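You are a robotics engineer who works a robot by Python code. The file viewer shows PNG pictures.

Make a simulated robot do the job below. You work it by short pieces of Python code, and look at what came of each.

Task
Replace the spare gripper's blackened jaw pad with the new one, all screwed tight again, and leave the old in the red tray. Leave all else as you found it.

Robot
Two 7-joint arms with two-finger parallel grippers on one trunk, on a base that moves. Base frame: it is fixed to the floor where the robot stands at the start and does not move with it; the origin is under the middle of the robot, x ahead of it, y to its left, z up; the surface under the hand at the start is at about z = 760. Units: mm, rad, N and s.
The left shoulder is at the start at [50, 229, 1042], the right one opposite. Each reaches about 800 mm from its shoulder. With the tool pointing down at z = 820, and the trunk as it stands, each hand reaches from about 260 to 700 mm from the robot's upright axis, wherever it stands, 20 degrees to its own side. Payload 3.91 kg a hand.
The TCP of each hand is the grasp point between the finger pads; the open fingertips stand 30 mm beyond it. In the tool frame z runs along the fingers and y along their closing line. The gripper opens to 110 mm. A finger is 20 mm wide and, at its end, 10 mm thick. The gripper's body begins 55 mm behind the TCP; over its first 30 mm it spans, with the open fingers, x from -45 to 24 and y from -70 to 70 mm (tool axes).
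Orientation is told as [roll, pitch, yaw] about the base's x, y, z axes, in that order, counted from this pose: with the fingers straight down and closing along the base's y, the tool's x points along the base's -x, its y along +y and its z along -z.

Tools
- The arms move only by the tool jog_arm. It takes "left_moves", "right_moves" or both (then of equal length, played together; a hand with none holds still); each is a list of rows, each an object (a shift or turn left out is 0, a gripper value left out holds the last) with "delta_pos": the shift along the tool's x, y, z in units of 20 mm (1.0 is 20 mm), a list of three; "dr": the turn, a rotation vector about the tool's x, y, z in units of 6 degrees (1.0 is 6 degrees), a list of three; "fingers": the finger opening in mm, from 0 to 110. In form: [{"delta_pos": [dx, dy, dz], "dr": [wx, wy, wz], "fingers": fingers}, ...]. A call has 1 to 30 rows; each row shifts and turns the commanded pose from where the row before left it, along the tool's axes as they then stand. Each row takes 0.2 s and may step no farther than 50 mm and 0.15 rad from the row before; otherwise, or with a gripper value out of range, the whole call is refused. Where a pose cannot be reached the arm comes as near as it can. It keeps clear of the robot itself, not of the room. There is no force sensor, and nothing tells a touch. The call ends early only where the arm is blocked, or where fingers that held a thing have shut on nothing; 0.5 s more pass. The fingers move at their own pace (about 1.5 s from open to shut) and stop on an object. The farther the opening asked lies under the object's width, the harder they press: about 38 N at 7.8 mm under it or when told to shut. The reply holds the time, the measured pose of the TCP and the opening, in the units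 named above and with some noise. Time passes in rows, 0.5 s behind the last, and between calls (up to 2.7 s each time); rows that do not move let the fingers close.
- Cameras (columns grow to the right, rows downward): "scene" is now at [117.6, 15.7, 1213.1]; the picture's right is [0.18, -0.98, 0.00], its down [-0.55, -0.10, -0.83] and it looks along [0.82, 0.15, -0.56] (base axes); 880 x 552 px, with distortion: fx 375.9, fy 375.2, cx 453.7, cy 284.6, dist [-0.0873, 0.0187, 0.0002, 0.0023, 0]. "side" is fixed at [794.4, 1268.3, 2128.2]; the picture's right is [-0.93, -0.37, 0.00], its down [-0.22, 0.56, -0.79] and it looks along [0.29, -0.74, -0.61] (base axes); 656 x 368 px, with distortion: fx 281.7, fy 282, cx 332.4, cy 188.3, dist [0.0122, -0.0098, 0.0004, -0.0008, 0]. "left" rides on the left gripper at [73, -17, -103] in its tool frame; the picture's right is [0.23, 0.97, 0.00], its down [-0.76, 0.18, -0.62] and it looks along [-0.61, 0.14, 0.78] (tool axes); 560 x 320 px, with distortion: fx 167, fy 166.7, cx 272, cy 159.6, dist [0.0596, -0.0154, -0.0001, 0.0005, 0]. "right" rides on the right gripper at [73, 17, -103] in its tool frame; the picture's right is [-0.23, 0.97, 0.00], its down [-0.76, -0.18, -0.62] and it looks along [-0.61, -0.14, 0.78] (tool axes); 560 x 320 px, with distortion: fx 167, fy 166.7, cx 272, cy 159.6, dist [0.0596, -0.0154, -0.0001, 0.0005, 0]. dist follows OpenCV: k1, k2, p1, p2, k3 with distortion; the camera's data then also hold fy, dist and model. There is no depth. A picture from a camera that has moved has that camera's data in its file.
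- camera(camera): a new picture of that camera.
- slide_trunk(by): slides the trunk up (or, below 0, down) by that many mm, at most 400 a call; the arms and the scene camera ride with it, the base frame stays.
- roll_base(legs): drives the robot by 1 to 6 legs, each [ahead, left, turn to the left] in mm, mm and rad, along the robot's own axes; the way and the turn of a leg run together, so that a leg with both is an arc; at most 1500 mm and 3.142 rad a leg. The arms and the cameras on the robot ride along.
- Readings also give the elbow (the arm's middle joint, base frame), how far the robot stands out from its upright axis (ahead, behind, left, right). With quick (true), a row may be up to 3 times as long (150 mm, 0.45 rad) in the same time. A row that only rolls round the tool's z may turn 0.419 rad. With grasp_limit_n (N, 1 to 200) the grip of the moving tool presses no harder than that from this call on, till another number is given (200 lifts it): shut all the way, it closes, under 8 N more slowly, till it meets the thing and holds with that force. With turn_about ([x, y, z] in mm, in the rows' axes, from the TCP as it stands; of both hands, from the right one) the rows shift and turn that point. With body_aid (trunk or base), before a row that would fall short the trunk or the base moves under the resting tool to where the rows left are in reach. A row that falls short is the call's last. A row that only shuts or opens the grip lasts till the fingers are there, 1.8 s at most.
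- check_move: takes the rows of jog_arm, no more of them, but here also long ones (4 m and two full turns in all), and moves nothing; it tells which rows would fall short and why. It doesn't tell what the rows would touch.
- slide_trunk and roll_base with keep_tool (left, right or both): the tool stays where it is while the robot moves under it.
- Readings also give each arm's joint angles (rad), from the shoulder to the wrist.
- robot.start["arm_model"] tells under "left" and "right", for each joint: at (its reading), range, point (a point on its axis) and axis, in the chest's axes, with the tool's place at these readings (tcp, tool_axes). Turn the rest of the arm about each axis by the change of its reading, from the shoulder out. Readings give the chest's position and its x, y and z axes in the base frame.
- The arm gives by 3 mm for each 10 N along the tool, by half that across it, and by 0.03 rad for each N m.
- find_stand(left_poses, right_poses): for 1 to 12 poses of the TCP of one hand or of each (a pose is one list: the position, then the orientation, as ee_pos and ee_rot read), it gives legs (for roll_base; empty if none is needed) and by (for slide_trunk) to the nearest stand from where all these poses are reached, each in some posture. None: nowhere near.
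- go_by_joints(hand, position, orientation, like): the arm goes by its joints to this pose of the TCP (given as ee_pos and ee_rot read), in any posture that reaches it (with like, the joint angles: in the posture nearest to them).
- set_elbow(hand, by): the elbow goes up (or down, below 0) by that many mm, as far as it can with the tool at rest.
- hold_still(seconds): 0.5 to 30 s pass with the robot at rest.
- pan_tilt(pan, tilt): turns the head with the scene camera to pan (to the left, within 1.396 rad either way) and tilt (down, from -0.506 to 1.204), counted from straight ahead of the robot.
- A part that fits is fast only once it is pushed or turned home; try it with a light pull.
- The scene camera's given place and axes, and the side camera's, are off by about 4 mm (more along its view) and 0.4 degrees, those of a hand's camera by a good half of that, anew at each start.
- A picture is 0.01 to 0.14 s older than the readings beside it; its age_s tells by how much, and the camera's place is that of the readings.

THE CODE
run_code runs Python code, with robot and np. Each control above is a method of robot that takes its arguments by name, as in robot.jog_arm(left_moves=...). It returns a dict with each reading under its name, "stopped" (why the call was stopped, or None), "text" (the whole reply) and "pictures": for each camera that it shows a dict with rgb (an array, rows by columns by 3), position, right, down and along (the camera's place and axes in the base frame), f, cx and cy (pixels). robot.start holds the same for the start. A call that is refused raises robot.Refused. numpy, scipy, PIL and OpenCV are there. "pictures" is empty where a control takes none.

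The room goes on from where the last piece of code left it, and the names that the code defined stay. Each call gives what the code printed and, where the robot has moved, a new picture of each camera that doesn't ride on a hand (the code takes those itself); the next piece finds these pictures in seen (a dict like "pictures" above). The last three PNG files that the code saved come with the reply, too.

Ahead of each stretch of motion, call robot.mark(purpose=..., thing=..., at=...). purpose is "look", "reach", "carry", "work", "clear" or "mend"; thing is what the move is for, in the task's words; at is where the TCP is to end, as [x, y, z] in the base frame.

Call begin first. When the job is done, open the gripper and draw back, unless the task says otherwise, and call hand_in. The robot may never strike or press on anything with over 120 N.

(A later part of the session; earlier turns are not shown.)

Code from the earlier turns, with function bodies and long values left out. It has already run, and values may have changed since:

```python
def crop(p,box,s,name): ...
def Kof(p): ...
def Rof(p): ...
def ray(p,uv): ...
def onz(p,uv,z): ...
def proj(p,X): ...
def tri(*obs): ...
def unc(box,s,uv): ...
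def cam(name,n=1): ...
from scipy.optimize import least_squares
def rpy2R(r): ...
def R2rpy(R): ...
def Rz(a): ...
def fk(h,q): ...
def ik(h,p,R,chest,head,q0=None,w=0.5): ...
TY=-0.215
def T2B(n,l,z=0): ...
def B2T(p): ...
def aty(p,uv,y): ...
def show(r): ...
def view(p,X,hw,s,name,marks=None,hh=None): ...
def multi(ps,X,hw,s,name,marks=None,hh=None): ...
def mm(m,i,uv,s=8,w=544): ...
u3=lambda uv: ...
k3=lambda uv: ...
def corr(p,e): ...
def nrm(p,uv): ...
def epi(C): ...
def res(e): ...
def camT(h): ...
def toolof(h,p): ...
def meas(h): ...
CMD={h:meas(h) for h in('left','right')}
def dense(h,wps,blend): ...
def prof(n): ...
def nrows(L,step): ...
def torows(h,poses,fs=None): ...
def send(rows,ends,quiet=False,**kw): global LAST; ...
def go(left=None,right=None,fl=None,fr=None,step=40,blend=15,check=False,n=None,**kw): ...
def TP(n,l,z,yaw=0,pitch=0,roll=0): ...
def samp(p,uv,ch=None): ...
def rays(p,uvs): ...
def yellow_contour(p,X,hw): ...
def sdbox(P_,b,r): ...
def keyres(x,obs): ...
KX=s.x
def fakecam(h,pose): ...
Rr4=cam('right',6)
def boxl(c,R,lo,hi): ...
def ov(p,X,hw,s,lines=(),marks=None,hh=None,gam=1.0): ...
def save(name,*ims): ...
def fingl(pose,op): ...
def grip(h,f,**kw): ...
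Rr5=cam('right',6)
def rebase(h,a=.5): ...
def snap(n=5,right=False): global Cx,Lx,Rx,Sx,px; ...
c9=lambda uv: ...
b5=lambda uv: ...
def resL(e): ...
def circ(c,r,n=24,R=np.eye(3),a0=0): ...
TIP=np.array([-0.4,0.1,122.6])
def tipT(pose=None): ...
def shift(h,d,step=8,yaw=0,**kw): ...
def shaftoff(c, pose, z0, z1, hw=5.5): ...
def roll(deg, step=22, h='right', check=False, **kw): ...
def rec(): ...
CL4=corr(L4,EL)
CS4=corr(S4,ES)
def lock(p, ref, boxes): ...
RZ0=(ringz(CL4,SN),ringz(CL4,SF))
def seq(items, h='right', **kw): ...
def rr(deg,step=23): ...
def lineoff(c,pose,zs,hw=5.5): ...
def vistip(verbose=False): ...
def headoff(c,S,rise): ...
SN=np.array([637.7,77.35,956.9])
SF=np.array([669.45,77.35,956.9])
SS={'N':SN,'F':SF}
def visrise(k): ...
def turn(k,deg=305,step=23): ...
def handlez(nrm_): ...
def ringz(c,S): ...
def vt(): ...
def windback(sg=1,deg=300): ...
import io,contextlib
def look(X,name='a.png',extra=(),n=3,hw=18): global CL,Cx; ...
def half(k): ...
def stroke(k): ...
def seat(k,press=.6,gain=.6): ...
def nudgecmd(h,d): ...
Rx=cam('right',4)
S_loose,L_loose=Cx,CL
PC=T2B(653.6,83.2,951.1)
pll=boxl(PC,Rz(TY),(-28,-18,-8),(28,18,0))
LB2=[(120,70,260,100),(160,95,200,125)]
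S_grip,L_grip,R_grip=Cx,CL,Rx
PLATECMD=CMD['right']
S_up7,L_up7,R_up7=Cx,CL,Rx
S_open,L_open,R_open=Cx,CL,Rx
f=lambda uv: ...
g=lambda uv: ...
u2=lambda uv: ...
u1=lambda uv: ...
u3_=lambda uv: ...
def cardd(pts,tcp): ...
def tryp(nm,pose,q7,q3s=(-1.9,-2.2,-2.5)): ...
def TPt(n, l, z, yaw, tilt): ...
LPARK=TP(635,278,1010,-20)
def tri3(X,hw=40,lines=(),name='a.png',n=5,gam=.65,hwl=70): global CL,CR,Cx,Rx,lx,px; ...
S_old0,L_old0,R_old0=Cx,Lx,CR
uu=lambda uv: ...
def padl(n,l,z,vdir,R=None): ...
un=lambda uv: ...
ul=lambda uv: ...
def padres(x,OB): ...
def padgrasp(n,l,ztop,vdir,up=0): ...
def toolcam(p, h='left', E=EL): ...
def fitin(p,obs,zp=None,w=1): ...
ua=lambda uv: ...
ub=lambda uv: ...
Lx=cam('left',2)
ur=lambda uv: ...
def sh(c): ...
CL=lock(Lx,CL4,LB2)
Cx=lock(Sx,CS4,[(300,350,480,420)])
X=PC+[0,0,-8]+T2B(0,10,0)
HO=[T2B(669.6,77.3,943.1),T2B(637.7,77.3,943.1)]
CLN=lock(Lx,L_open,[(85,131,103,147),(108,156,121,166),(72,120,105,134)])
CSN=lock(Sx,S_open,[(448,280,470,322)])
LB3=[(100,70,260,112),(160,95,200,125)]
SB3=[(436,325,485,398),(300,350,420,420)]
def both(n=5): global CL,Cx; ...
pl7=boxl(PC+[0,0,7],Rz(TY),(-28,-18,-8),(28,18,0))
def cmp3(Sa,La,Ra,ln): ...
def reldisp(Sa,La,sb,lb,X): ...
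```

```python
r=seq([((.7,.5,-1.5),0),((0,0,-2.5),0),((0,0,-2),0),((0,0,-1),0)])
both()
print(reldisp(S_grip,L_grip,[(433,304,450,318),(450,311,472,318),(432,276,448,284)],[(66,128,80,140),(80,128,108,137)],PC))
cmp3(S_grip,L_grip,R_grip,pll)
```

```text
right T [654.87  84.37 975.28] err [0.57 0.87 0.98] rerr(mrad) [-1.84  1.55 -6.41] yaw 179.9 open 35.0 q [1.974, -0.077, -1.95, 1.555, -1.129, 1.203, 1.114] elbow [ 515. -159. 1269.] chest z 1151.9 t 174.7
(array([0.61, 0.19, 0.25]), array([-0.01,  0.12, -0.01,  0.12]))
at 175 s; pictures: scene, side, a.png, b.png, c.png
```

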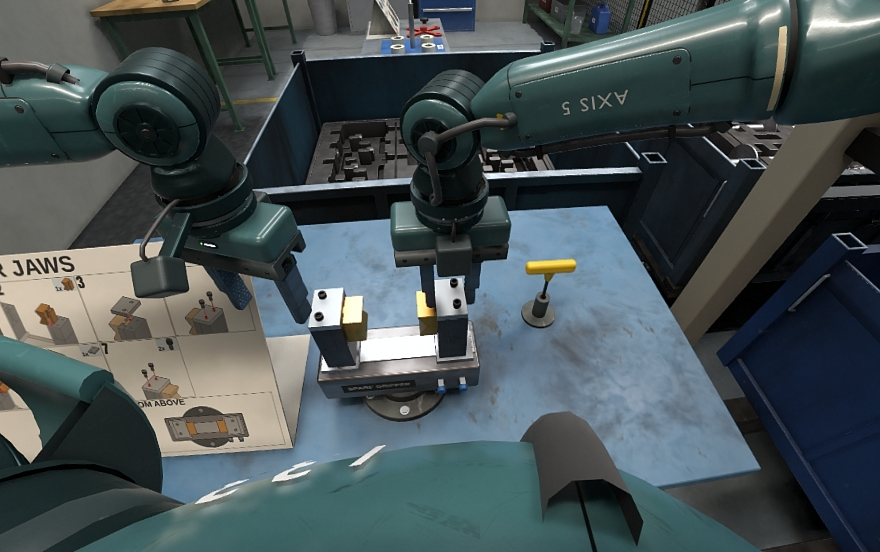

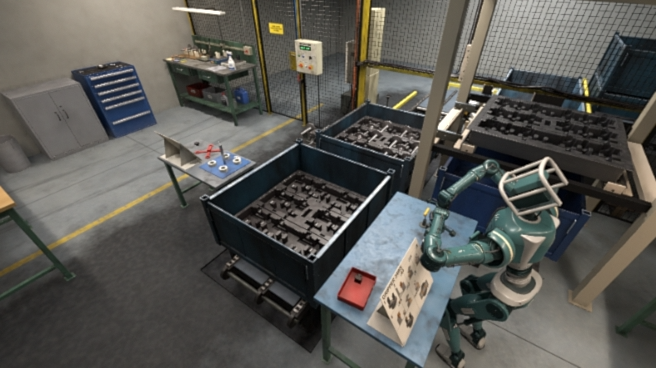

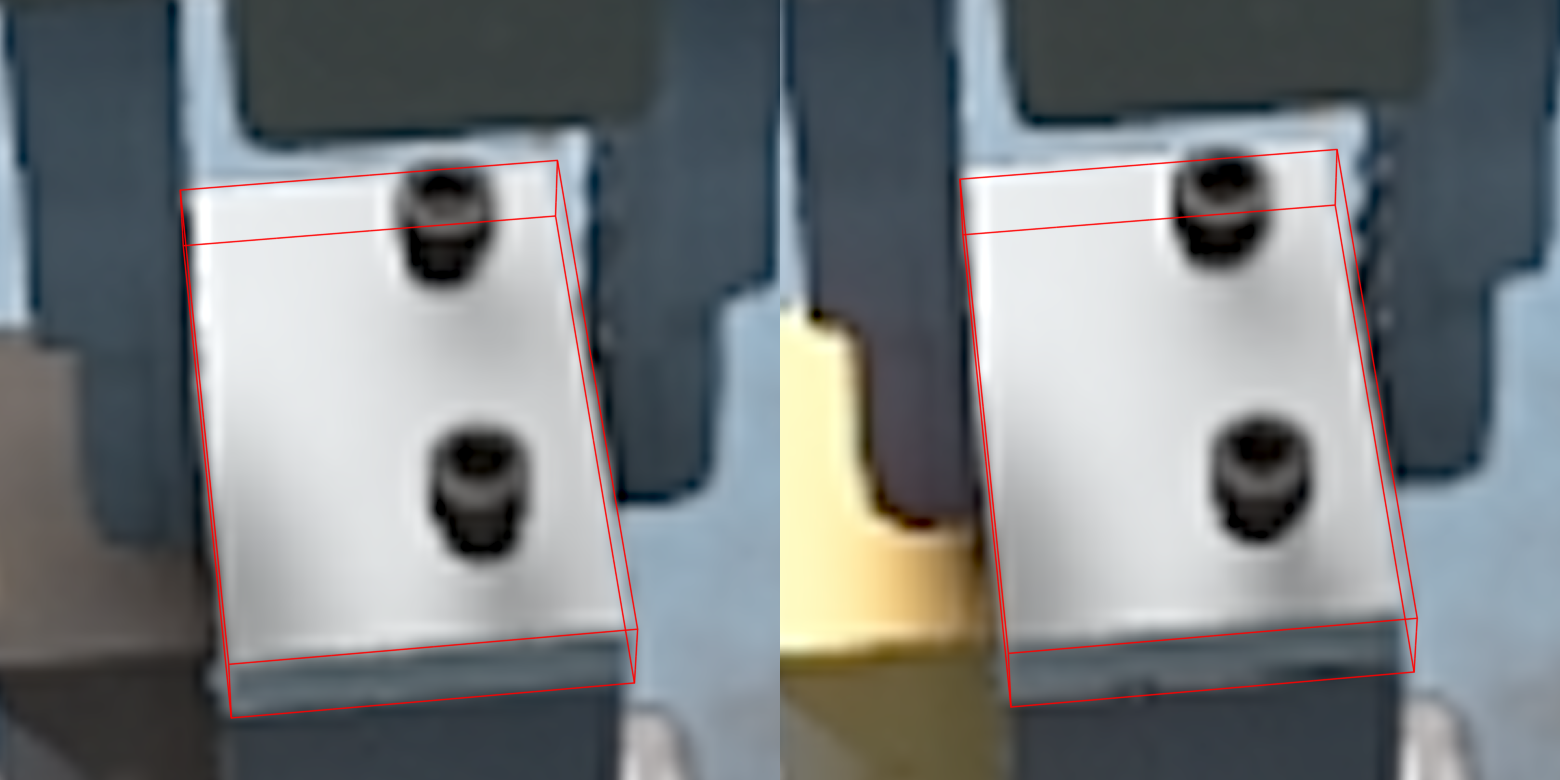

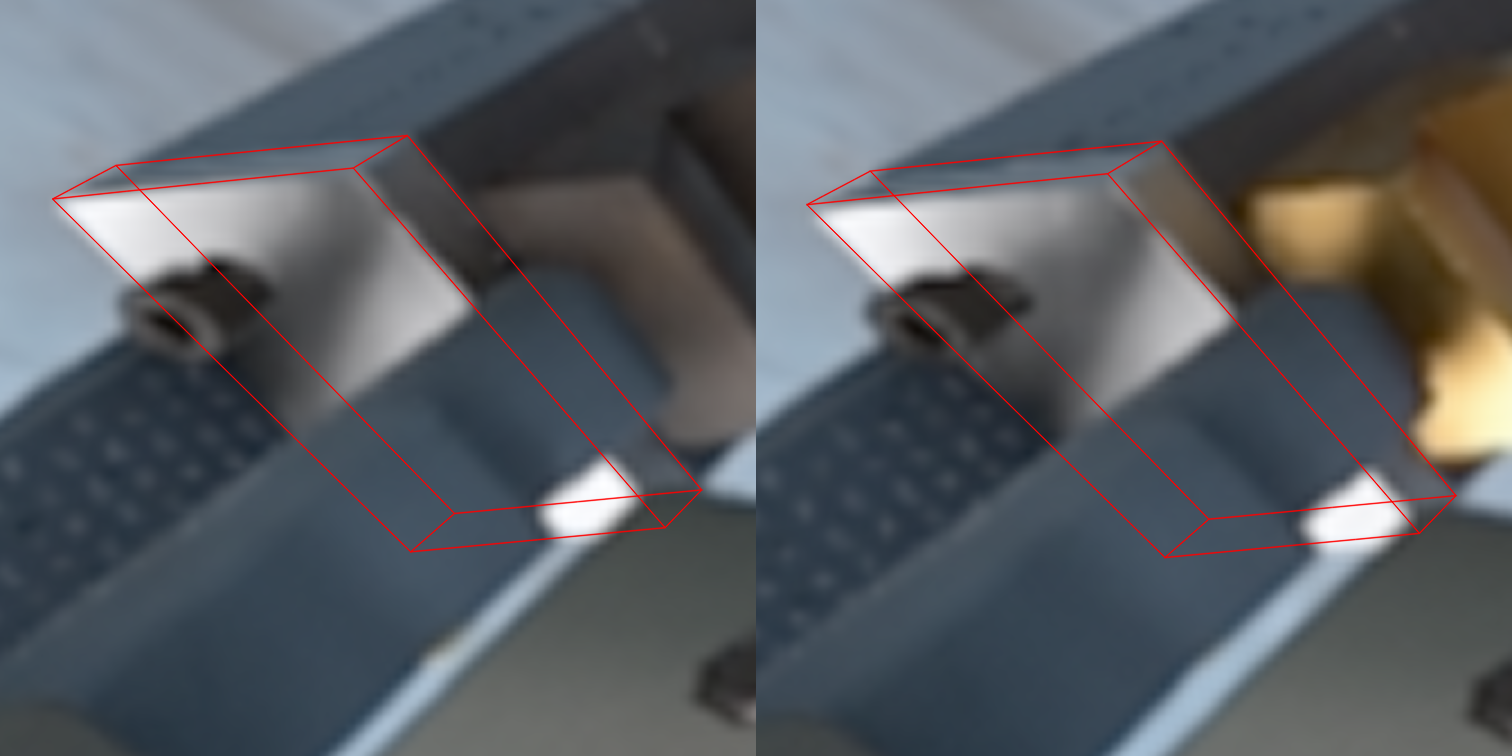

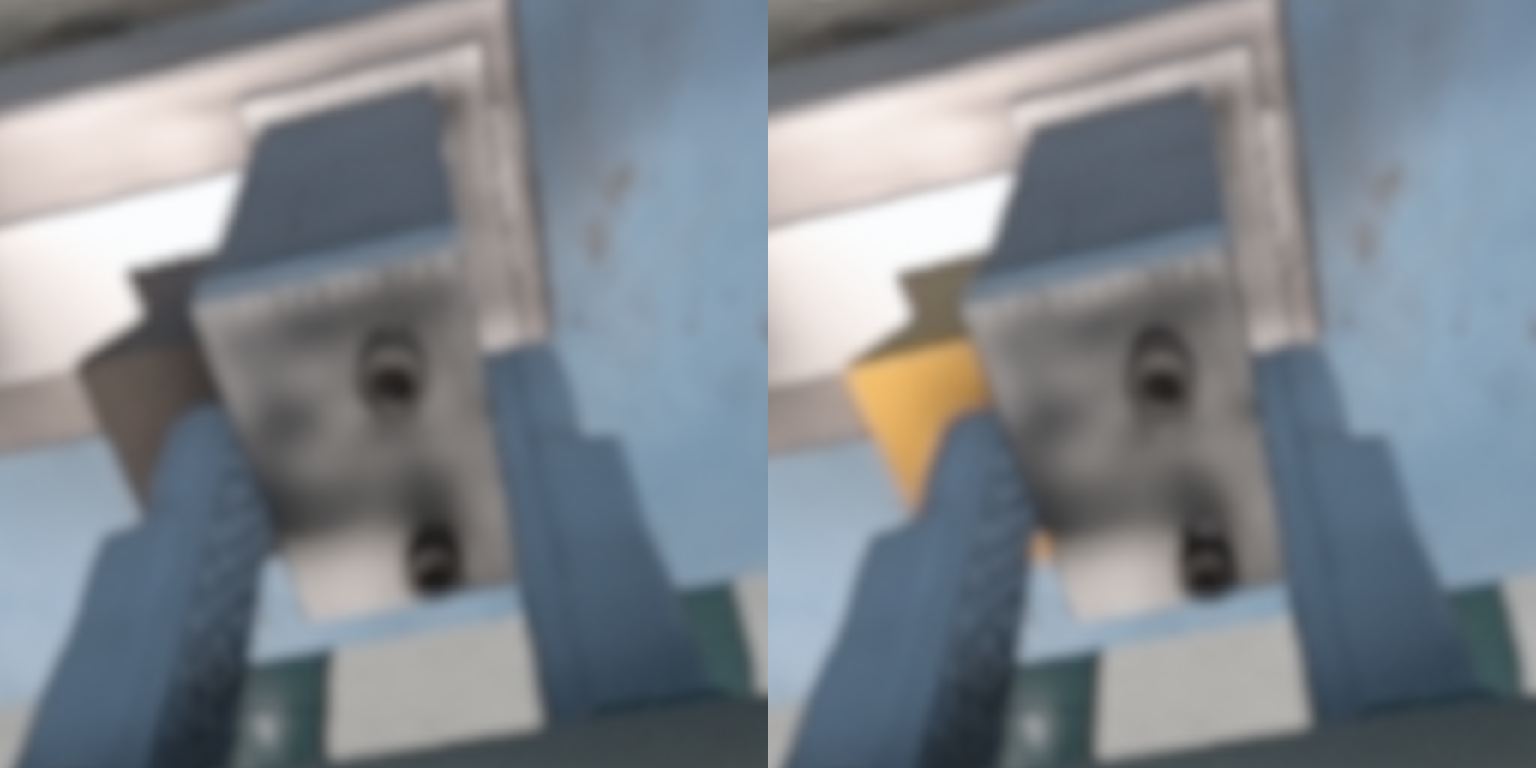

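```python
r=seq([((-.55,-.15,0),0),((0,0,-1),0),((0,0,-1.5),0)])
both()
print(reldisp(S_grip,L_grip,[(433,304,450,318),(450,311,472,318),(432,276,448,284)],[(66,128,80,140),(80,128,108,137)],PC))
cmp3(S_grip,L_grip,R_grip,pll)
```

```text
right T [655.05  84.42 974.23] err [1.3  1.07 2.43] rerr(mrad) [-1.8  -1.92 -7.7 ] yaw 179.9 open 35.0 q [1.974, -0.075, -1.951, 1.559, -1.131, 1.201, 1.115] elbow [ 516. -162. 1267.] chest z 1152.0 t 175.5
(array([-0.01, -0.5 , -0.31]), array([-0.  ,  0.04, -0.  ,  0.04]))
at 176 s; pictures: scene, side, a.png, b.png, c.png
```

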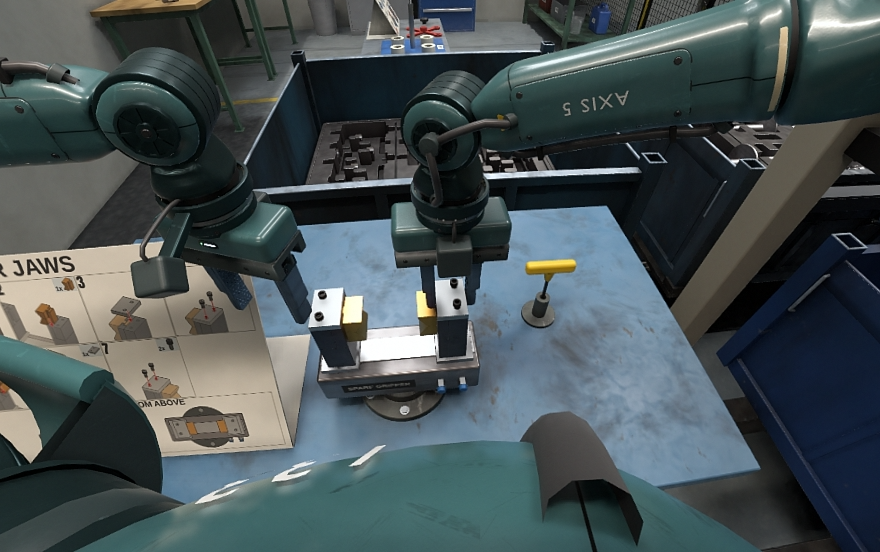

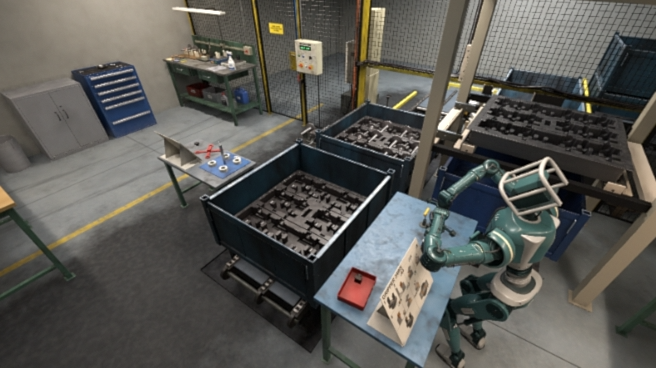

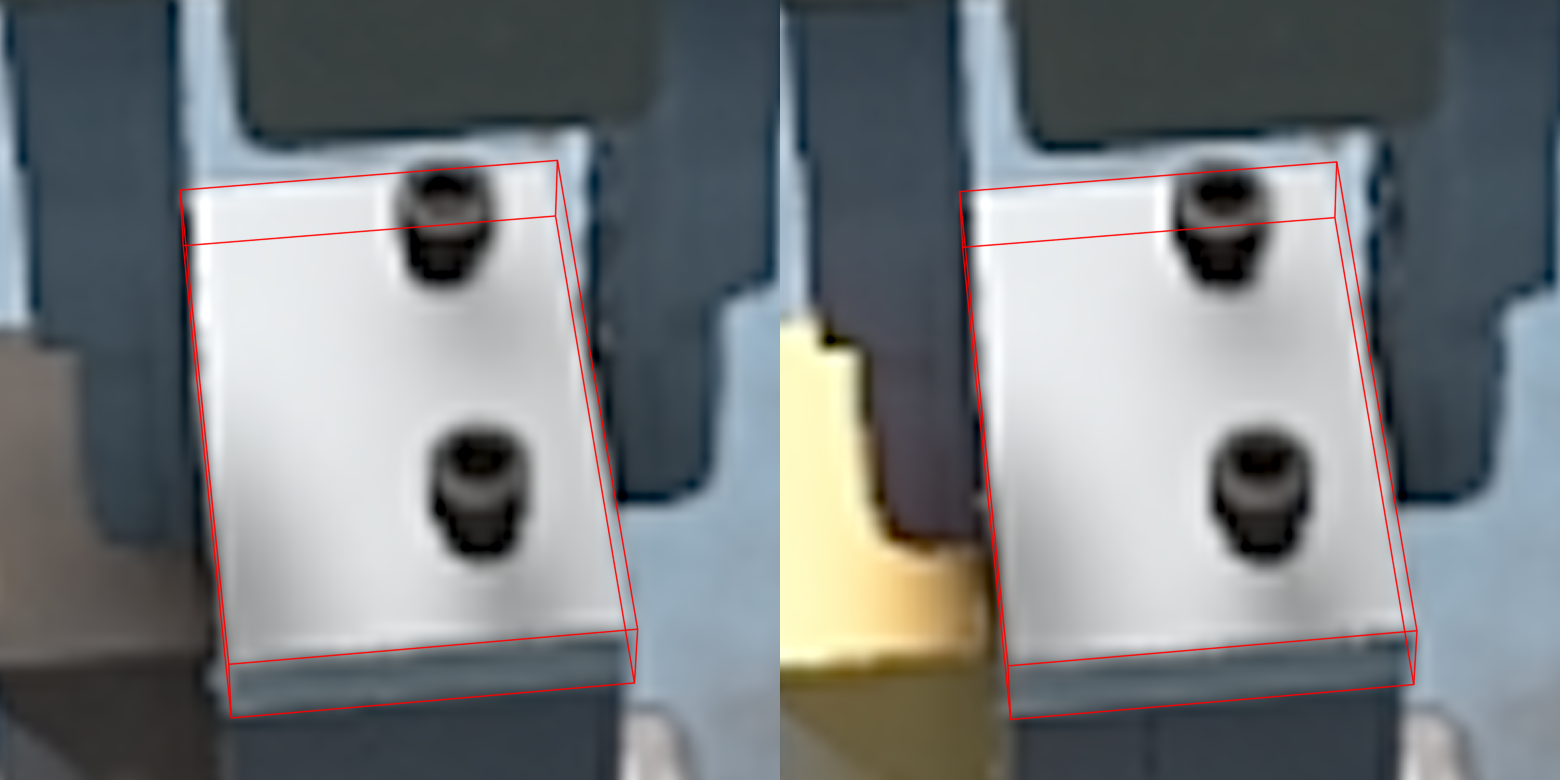

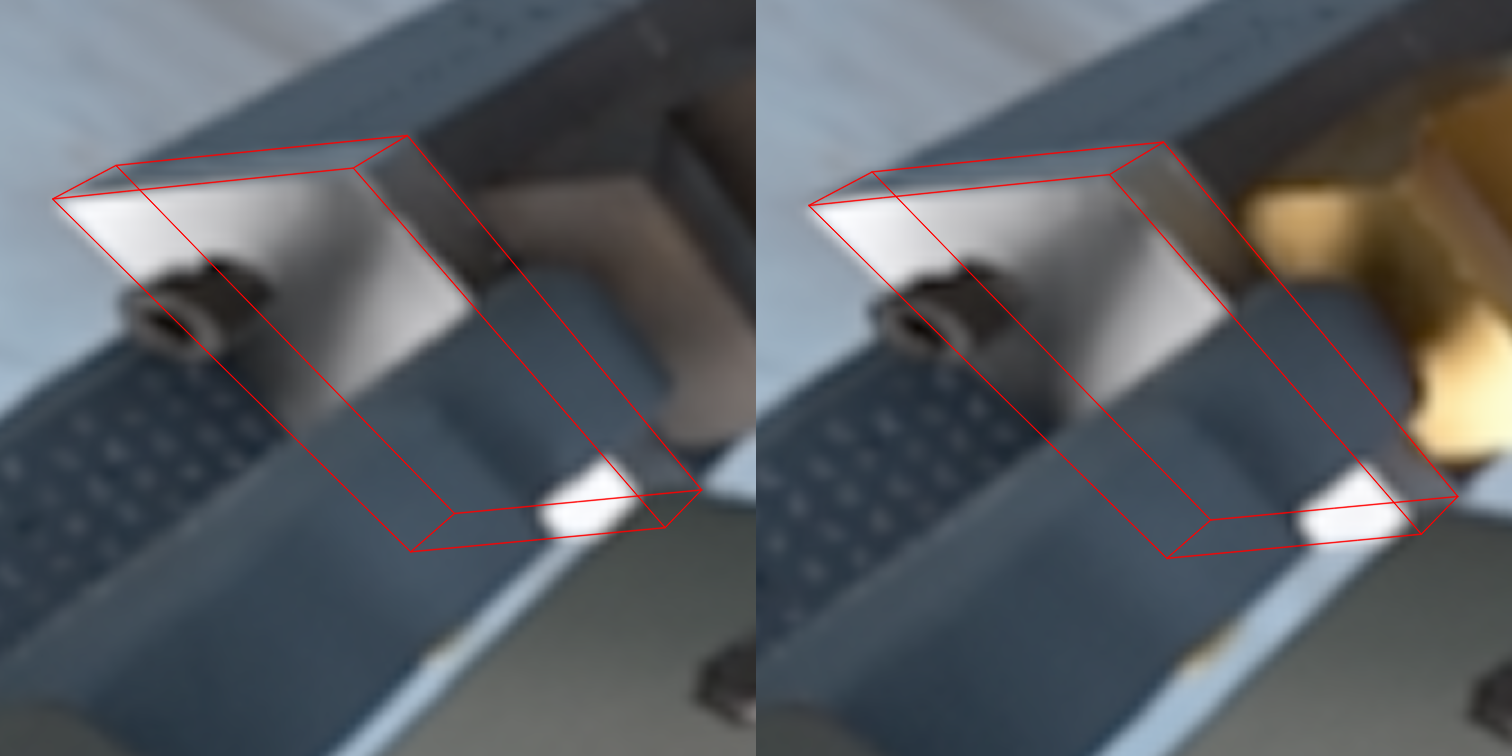

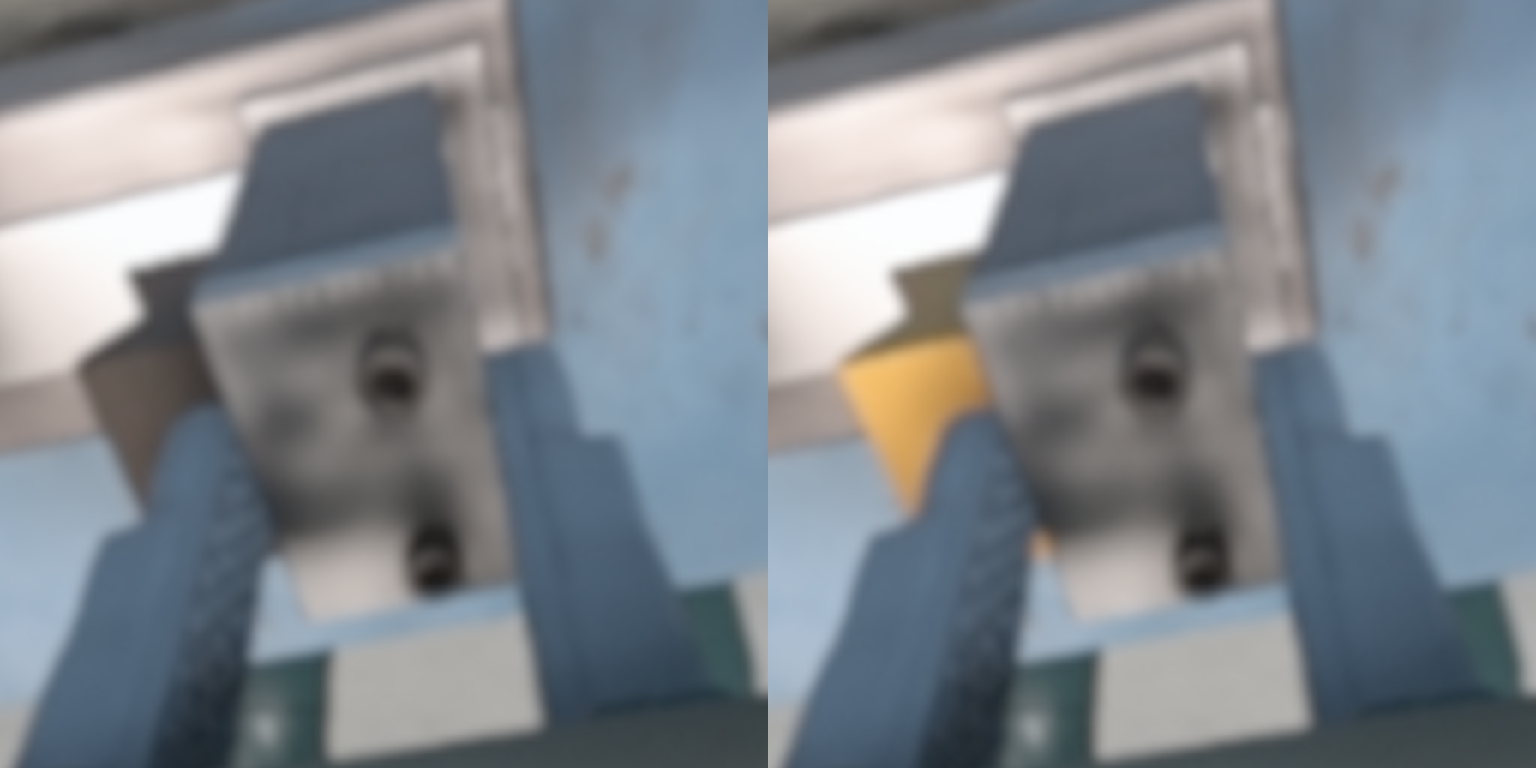

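```python
robot.mark(purpose='clear',thing='cap plate',at=[float(x) for x in T2B(653.7,83.6,1015)])
p,R=CMD['right'];e=(p+T2B(0,.35,1.8),R)
r=send({'right':torows('right',[e,e,e],[None,None,54])},{'right':e},quiet=True)
robot.mark(purpose='reach',thing='hex key',at=[float(x) for x in T2B(753.5,-83,887)])
r=go(right=[TP(653.75,83.7,1015,-179.7),TP(725,-35,1015,-125),TP(753.6,-82.8,960,-95),TP(753.6,-82.8,930,-89.9)],step=42,blend=8)
both()
print(reldisp(S_loose,L_loose,[(440,276,448,284),(440,311,472,318),(460,278,472,310)],[(66,128,80,140),(80,128,108,137)],PC))
cmp3(S_loose,L_loose,None,pll)
S_re,L_re=Cx,CL
save('c.png',ov(toolcam(Rr4,'right',np.zeros(6)),[0,0,-44],64,6,gam=.7),ov(toolcam(Rx,'right',np.zeros(6)),[0,0,-44],64,6,gam=.7))
def keyin(p,z):
    c=toolcam(p,'right',np.zeros(6));ob=[(c['position'],rays(c,yellow_contour(c,[0,0,z],75)))]
    f=lambda x:keyres(np.r_[x[0],x[1],x[2],0,0,np.pi/2-TY+x[3],KX[6:]],ob)
    s=least_squares(f,[0,0,z,0],loss='cauchy',f_scale=.4);s2=least_squares(lambda x:f([x[0],x[1],z,x[2]]),[0,0,0],loss='cauchy',f_scale=.4);return s.x*[1,1,1,57.3],s2.x*[1,1,57.3]
print(keyin(Rr4,-57),keyin(Rx,-52.7))
```

```text
right T [752.91 -85.17 930.33] err [-0.69 -2.37  0.33] rerr(mrad) [-1.11 -2.93 -7.48] yaw -90.3 open 54.0 q [1.705, 0.182, -1.895, 1.223, -1.342, 1.337, -0.929] elbow [ 506. -243. 1187.] chest z 1150.9 t 179.9
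(array([-0.13, -0.17, -0.3 ]), array([-0.  ,  0.06, -0.  ,  0.06]))
origin (208, 62) scale 6 w 768
origin (208, 62) scale 6 w 768
(array([  2.64,   0.08, -53.27,  -0.16]), array([1.77, 0.59, 0.09])) (array([   1.64,   -3.73,  -49.1 , -180.7 ]), array([ 0.86, -3.38, -0.57]))
at 180 s; pictures: scene, side, a.png, b.png, c.png
```

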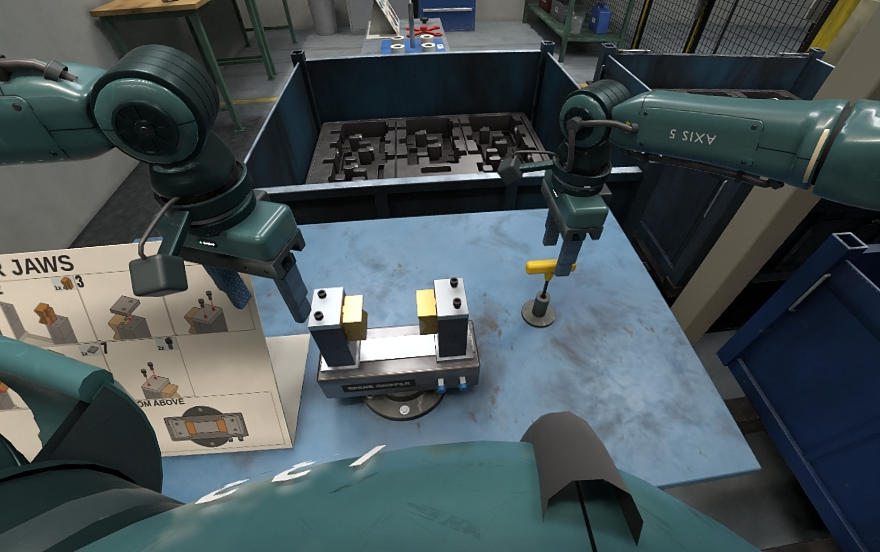

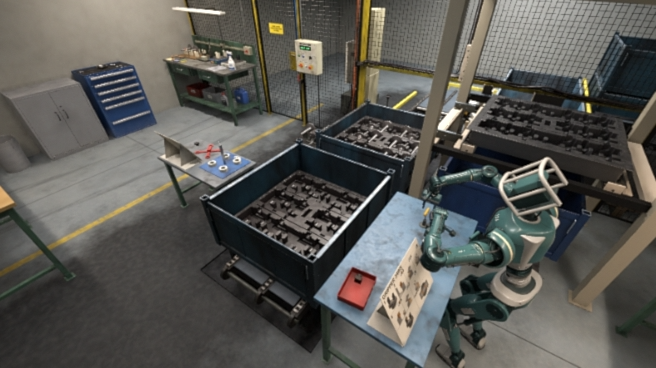

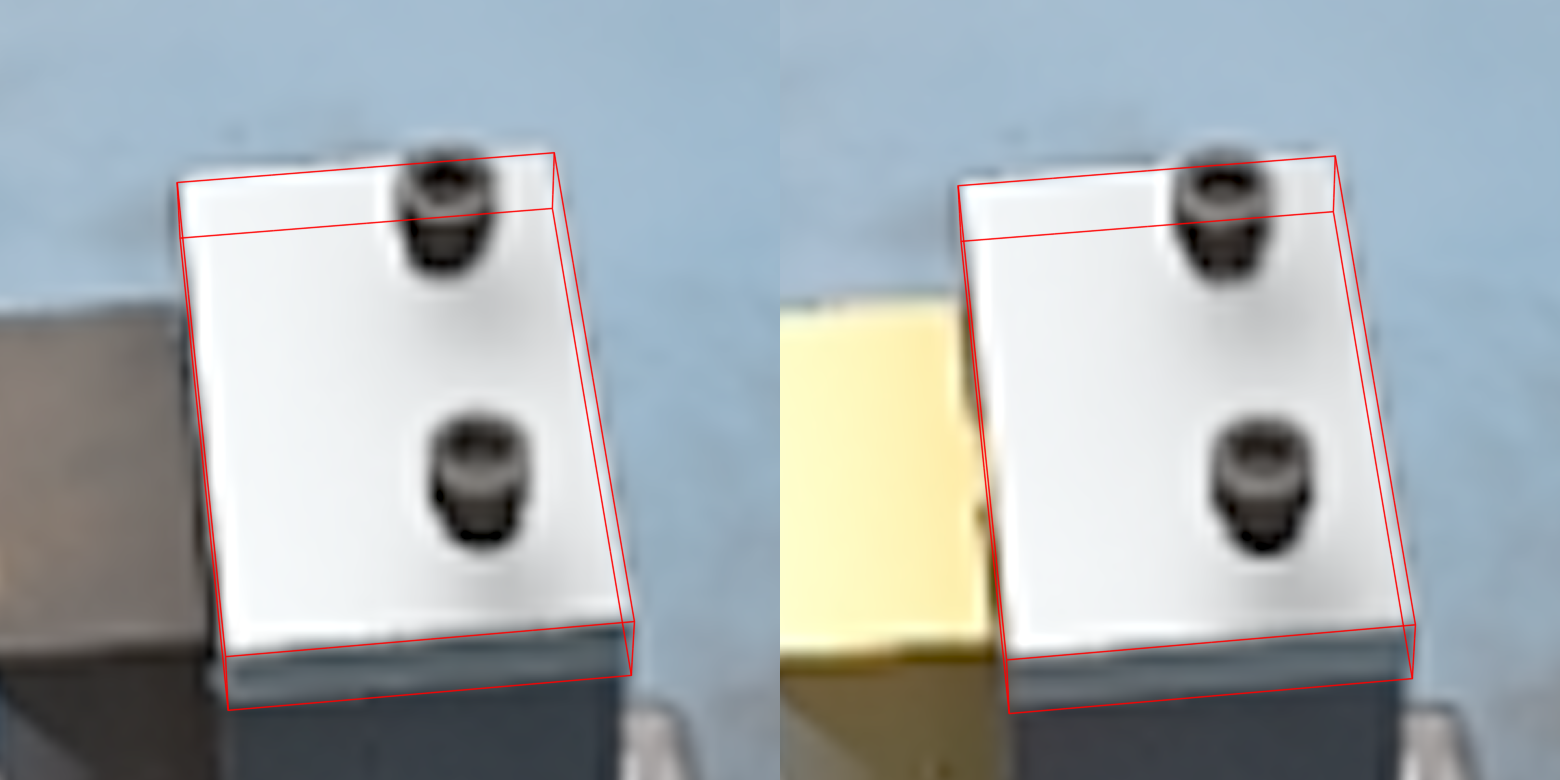

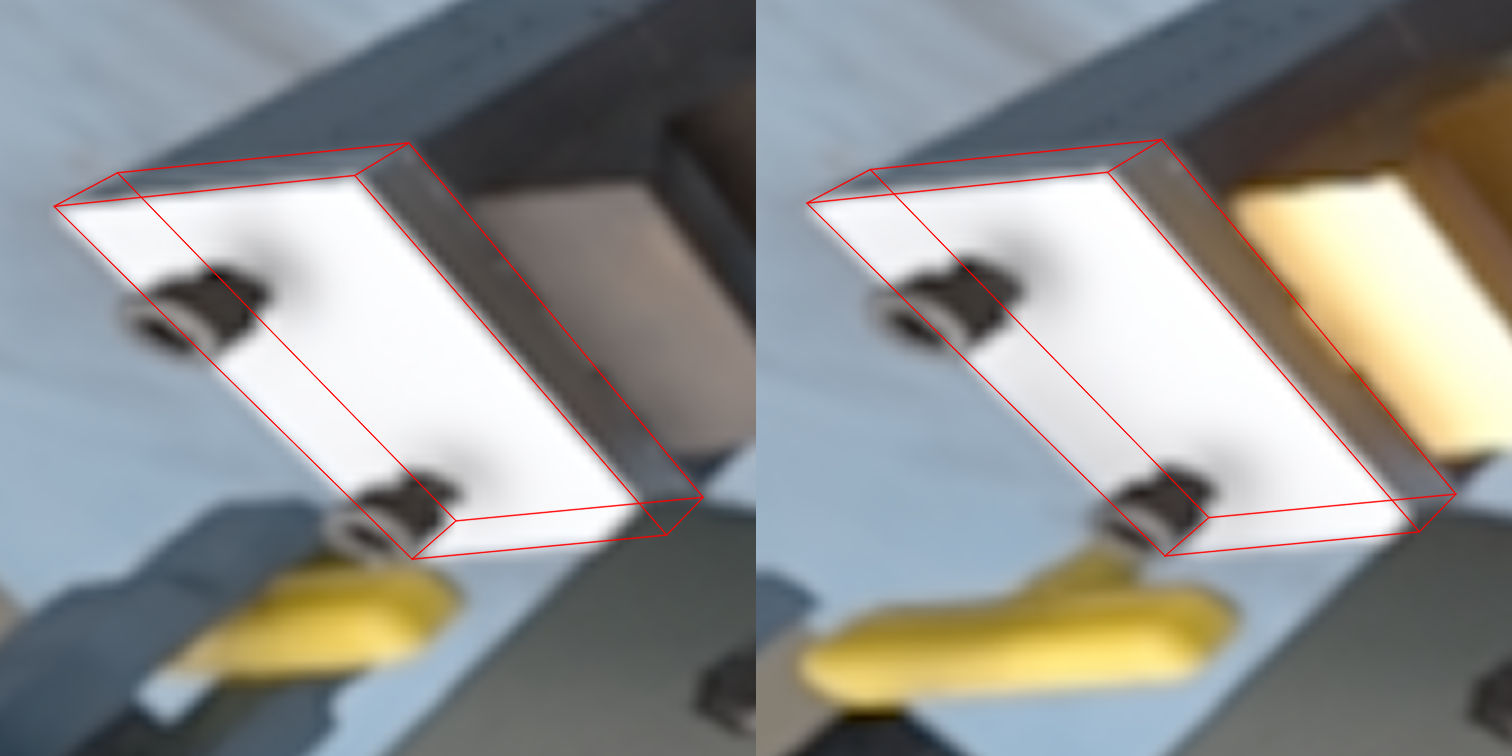

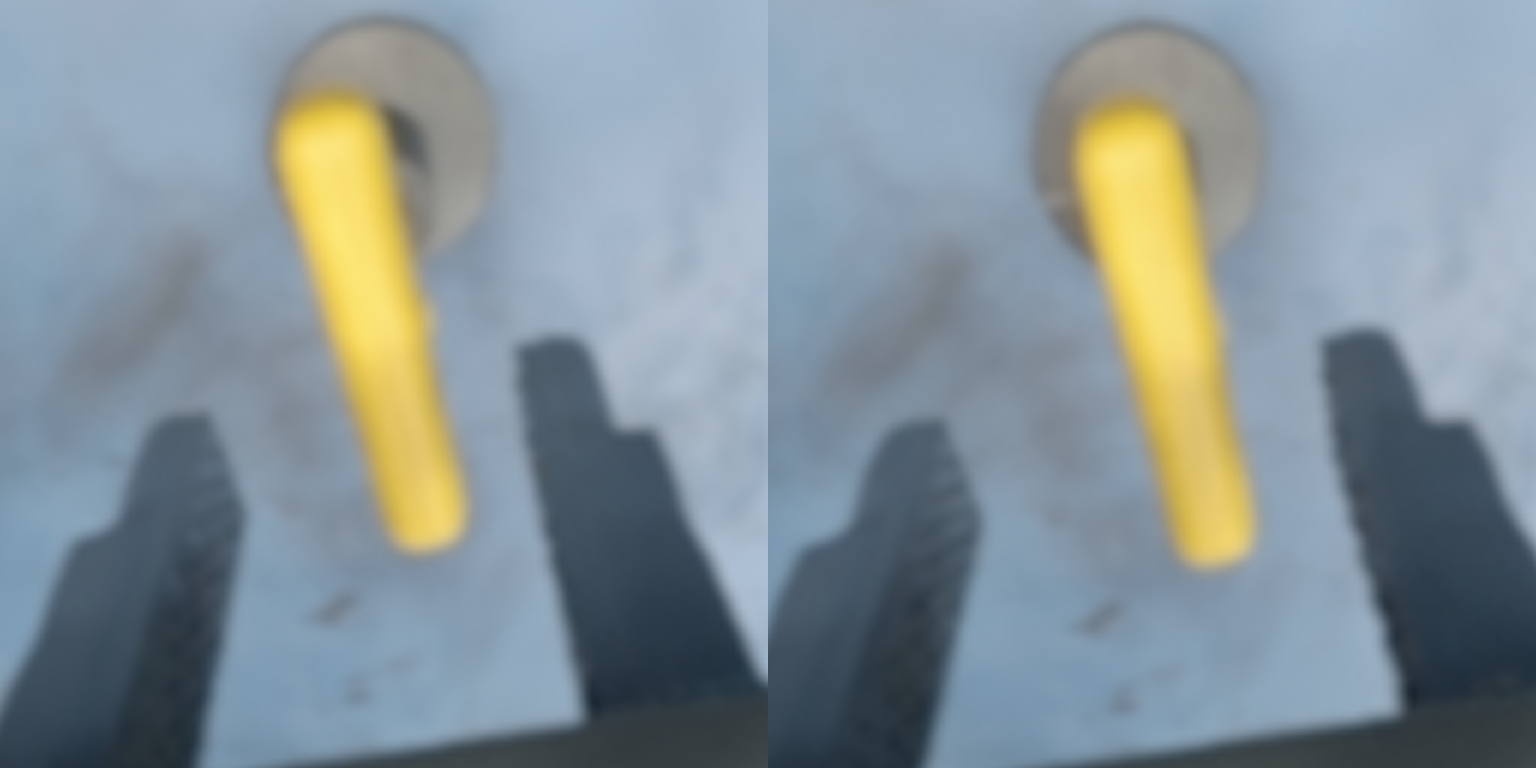

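```python
r=go(right=[TP(753.9,-82.4,887,-90)],fr=40,step=20)
r=grip('right',0);KEYCMD=CMD['right']
Rx=cam('right',4);print(keyin(Rr5,-9.5)[1],keyin(Rx,-9.5)[1])
if abs(r['right_opening']-15.7)<1:
    robot.mark(purpose='carry',thing='hex key to the near screw',at=[float(x) for x in T2B(638,77.4,1092)])
    w=[TP(753.9,-82.4,950,-85),TP(753.9,-82.4,1020,-60),TP(725,-40,1095,-20),TP(642,71,1108,28),TP(637.7,77.4,1093,33)]
    r=go(right=w,step=45,blend=10)
    LB4=[(68,100,170,134),(160,95,200,125),(170,70,260,100)];SB4=[(436,320,485,398),(300,330,405,420)]
    def look(X,name='a.png',extra=(),n=3,hw=18):
        global CL,Cx
        snap(n);CL=lock(Lx,L_re,LB3);Cx=lock(Sx,S_re,SB3);t=px[0]+px[1]@TIP
        print('tip',B2T(t),'cmd',tipT(CMD['right']),'rise N %.2f F %.2f'%(ringz(CL,SN)-RZ0[0],ringz(CL,SF)-RZ0[1]))
        s=360//hw
        with contextlib.redirect_stdout(io.StringIO()):
            if name: save(name,ov(Cx,T2B(*X),hw,s,extra,[t],gam=.6),ov(CL,T2B(*X),hw,s,extra,[t],gam=.6))
    RISE={'N':4.0,'F':4.0}
    look(SN+[0,0,6]);vistip()
    for S_ in(SN,SF):
        (a,wa),ua=headoff(S_re,S_,4);(b,wb),ub=headoff(L_re,S_,3);print(np.linalg.solve([ua,ub],[a,b]),wa,wb)
```

```text
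right T [753.03 -84.27 887.32] err [-0.87 -1.87  0.32] rerr(mrad) [-2.56 -3.79 -6.41] yaw -90.4 open 40.1 q [1.63, 0.164, -1.925, 1.197, -1.386, 1.274, -0.927] elbow [ 510. -239. 1163.] chest z 1150.9 t 181.0
right T [753.08 -84.3  887.44] err [-0.82 -1.9   0.44] rerr(mrad) [-2.9  -4.31 -6.38] yaw -90.4 open 16.0 q [1.632, 0.164, -1.925, 1.197, -1.388, 1.274, -0.927] elbow [ 510. -239. 1163.] chest z 1150.9 t 181.8
[-0.42  2.4  -0.81] [ 0.02  1.91 -0.76]
right T [ 639.03   79.4  1092.69] err [ 1.33  2.   -0.31] rerr(mrad) [-0.15  0.05 -9.97] yaw 32.4 open 16.0 q [1.909, 0.028, -1.511, 1.552, -1.234, 1.641, -2.519] elbow [ 510. -192. 1256.] chest z 1152.9 t 186.1
tip [639.31  79.68 970.09] cmd [637.98  77.7  970.4 ] rise N 4.00 F 3.85
visual offset [-1.49 -1.55] slope 0.003 52 15 vis tip [637.82  78.13 970.09]
[-0.04  0.05] 9.35 9.4
[ 0.57 -0.08] 9.5 9.8
at 186 s; pictures: scene, side, a.png
```

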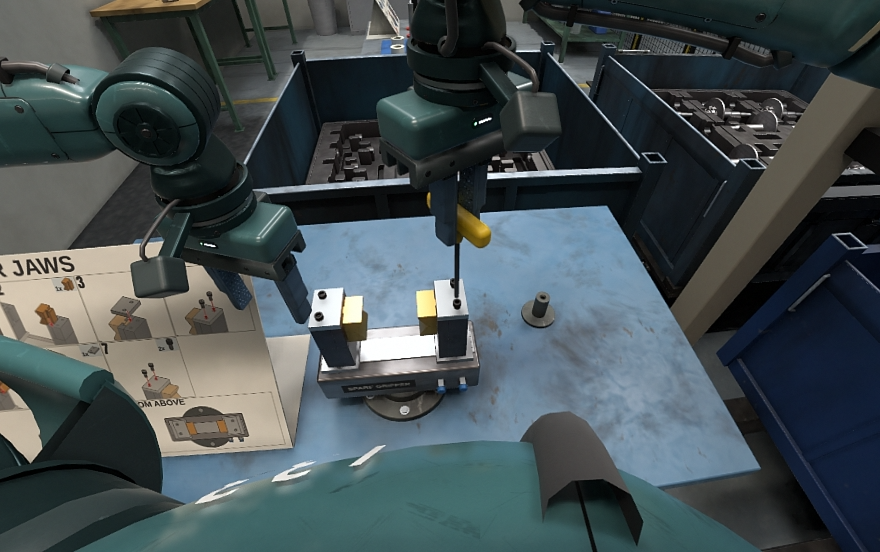

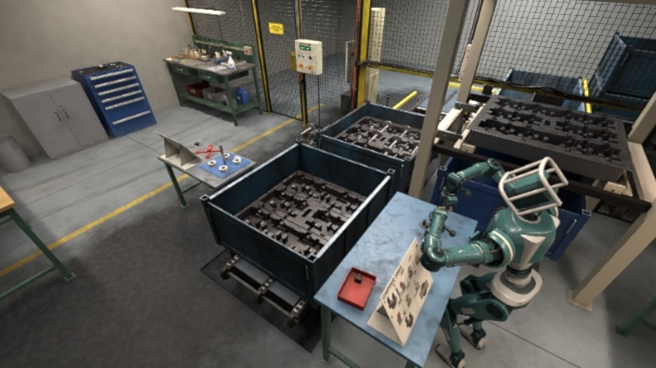

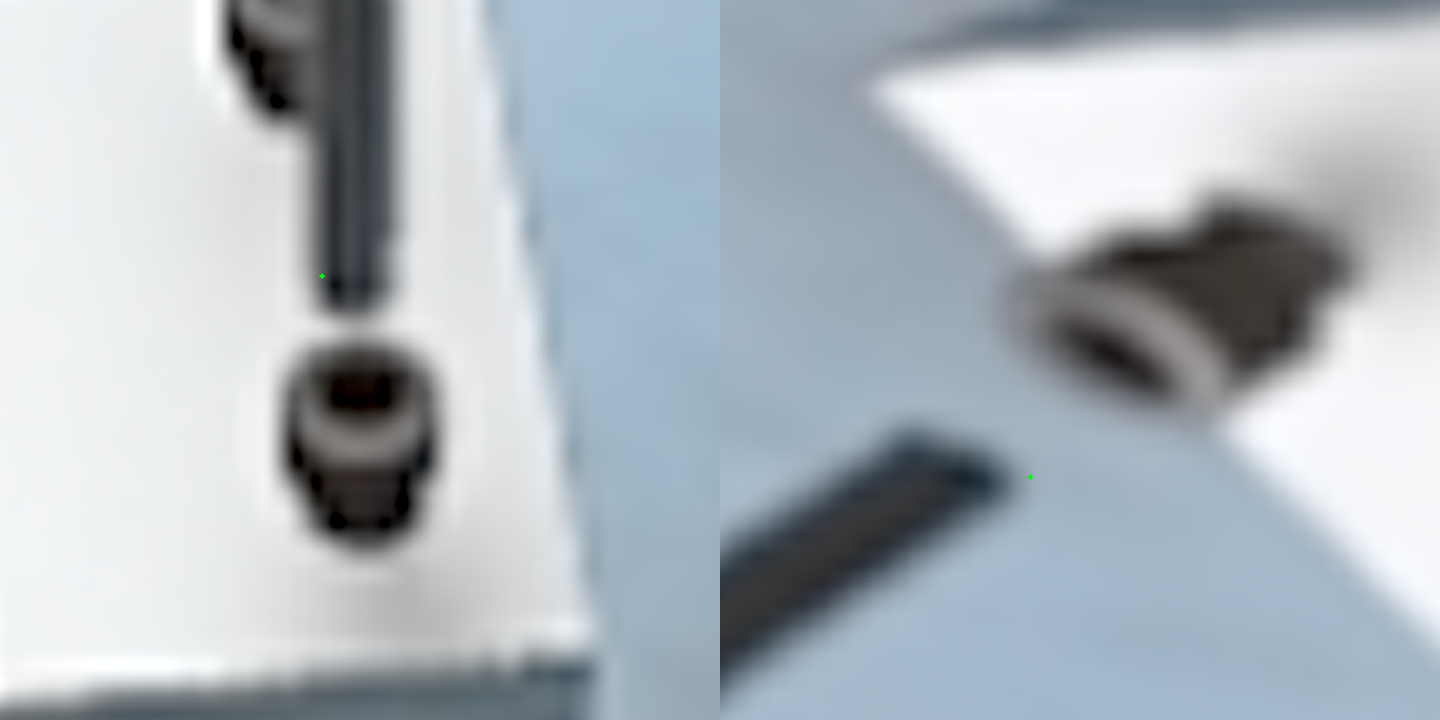

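```python
def tipzL(t):
    g=CL['rgbf'].mean(2);B=T2B(t[0],t[1],0);u=(CL['position']-B)*[1,1,0];B=B+2.3*u/np.linalg.norm(u)
    zs=np.arange(t[2]+7,t[2]-5,-.05);I=samp(CL,proj(CL,np.c_[0*zs+B[0],0*zs+B[1],zs]),g);lo=np.median(I[:50]);k=np.nonzero(I>lo+35)[0]
    return zs[k[0]] if len(k) else np.nan
def ycent(t):
    X=px[0]+px[1]@[28,0,9.5];c=proj(Cx,X)[0].round().astype(int);im=Cx['rgbf'][c[1]-28:c[1]+28,c[0]-22:c[0]+28]
    w=np.clip((im[...,0]-im[...,2]-5)/30,0,1);ys,xs=np.mgrid[c[1]-28:c[1]+28,c[0]-22:c[0]+28]
    o,d=ray(Cx,((w*xs).sum()/w.sum(),(w*ys).sum()/w.sum()));o,d=B2T(o),B2T(d);return (o+d*(t[0]-22-o[0])/d[0])[2]
def seatT(k,press=1.0,gain=.6,S=None):
    S=SS[k] if S is None else S
    d=vistip();t=tipT(px)+np.r_[d,0];zl=tipzL(t);zr=t[2];t[2]=zl if abs(zl-zr)<3 else zr;y0=ycent(t);e=(S-t)[:2]
    if np.linalg.norm(e)>3.5: raise RuntimeError('tip far off %s'%e)
    e=e*(gain if np.linalg.norm(e)<1.2 else .9);zb=953.6+RISE[k];dz=zb-press-t[2]
    seq([((e[0],e[1],dz*.1),0),((0,0,dz*.3),0),((0,0,dz*.35),0),((0,0,dz*.25),0)],quiet=True)
    look(S+[0,0,RISE[k]]);d=vistip();t2=tipT(px)+np.r_[d,0];zr2=t2[2];t2[2]=t[2]+ycent(t2)-y0;g=t2[2]-zb
    print('SEATED: depth left %.2f'%g,'from',t,'to',t2,'readings z %.1f %.1f'%(zr,zr2));return g
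robot.mark(purpose='work',thing='near screw: seat the hex key and screw in',at=[float(x) for x in T2B(637.7,77.3,1077)])
g=seatT('N',gain=.8)
if g<1.6:
    r=seq([((0,0,-a/360),-a) for a in [6,10,14,16]+[20]*11+[18,14,7]]);look(SN+[0,0,3],hw=36);print(visrise('N'))
```

```text
visual offset [-1.49 -1.55] slope 0.003 52 15 vis tip [637.82  78.13 970.09]
tip [638.41  77.45 958.72] cmd [637.89  77.08 955.41] rise N 3.75 F 3.65
visual offset [-0.71  0.18] slope -0.001 49 15 vis tip [637.7   77.62 958.72]
SEATED: depth left 1.97 from [637.82  78.13 971.59] to [637.7   77.62 959.57] readings z 970.1 958.7
at 187 s; pictures: scene, side, a.png
```

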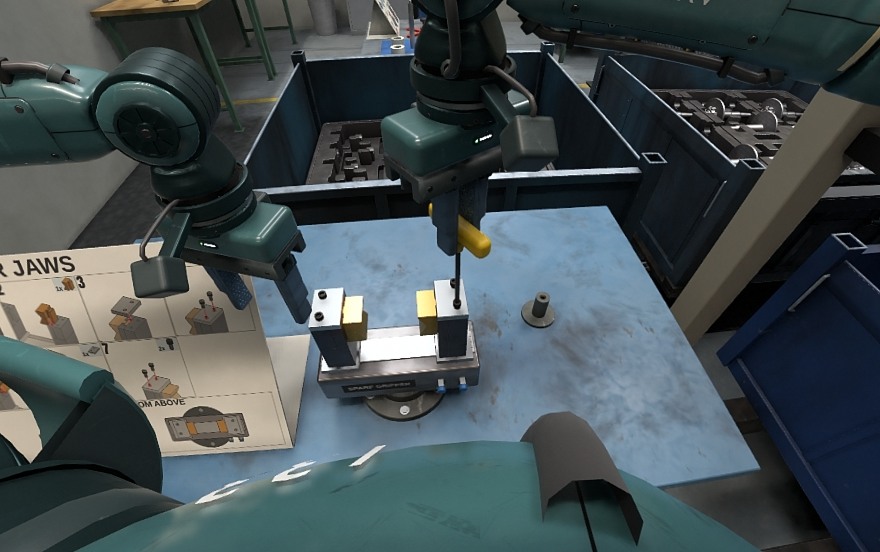

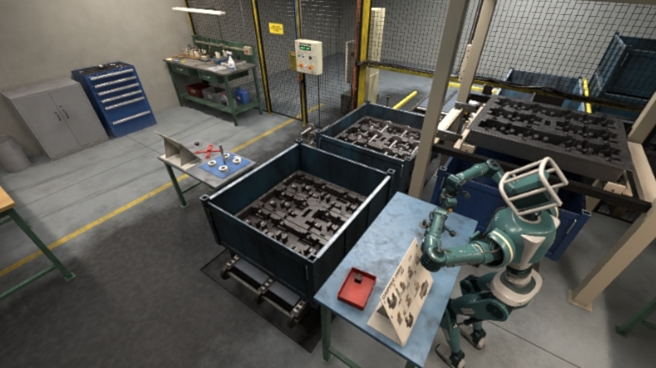

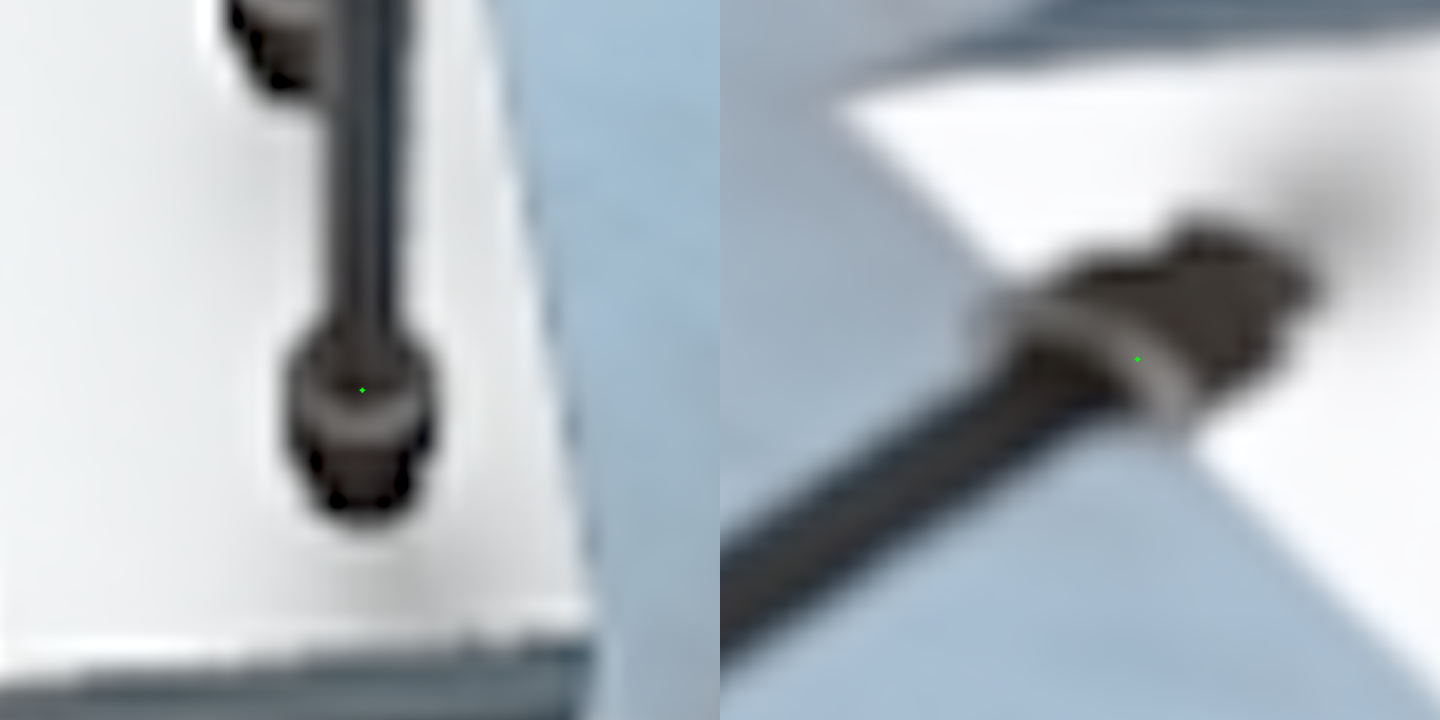

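```python
r=seq([((0,0,0),-a) for a in [6,10,14,16]+[20]*11+[18,14,7]]);look(SN+[0,0,3],hw=36,extra=pll);print(visrise('N'),vt())
```

```text
right T [ 638.38   77.37 1080.27] err [0.77 0.59 2.26] rerr(mrad) [-0.44 -0.07 -4.06] yaw 87.8 open 16.0 q [2.505, -0.155, -2.19, 1.571, -0.478, 1.107, 2.37] elbow [ 431. -108. 1391.] chest z 1152.4 t 191.2
tip [638.3   77.72 957.67] cmd [637.52  77.18 955.41] rise N 2.95 F 3.75
visual offset [-0.56 -0.06] slope -0.001 48 14 vis tip [637.74  77.65 957.67]
2.949999999997317 [637.74  77.65 957.31]
at 191 s; pictures: scene, side, a.png
```

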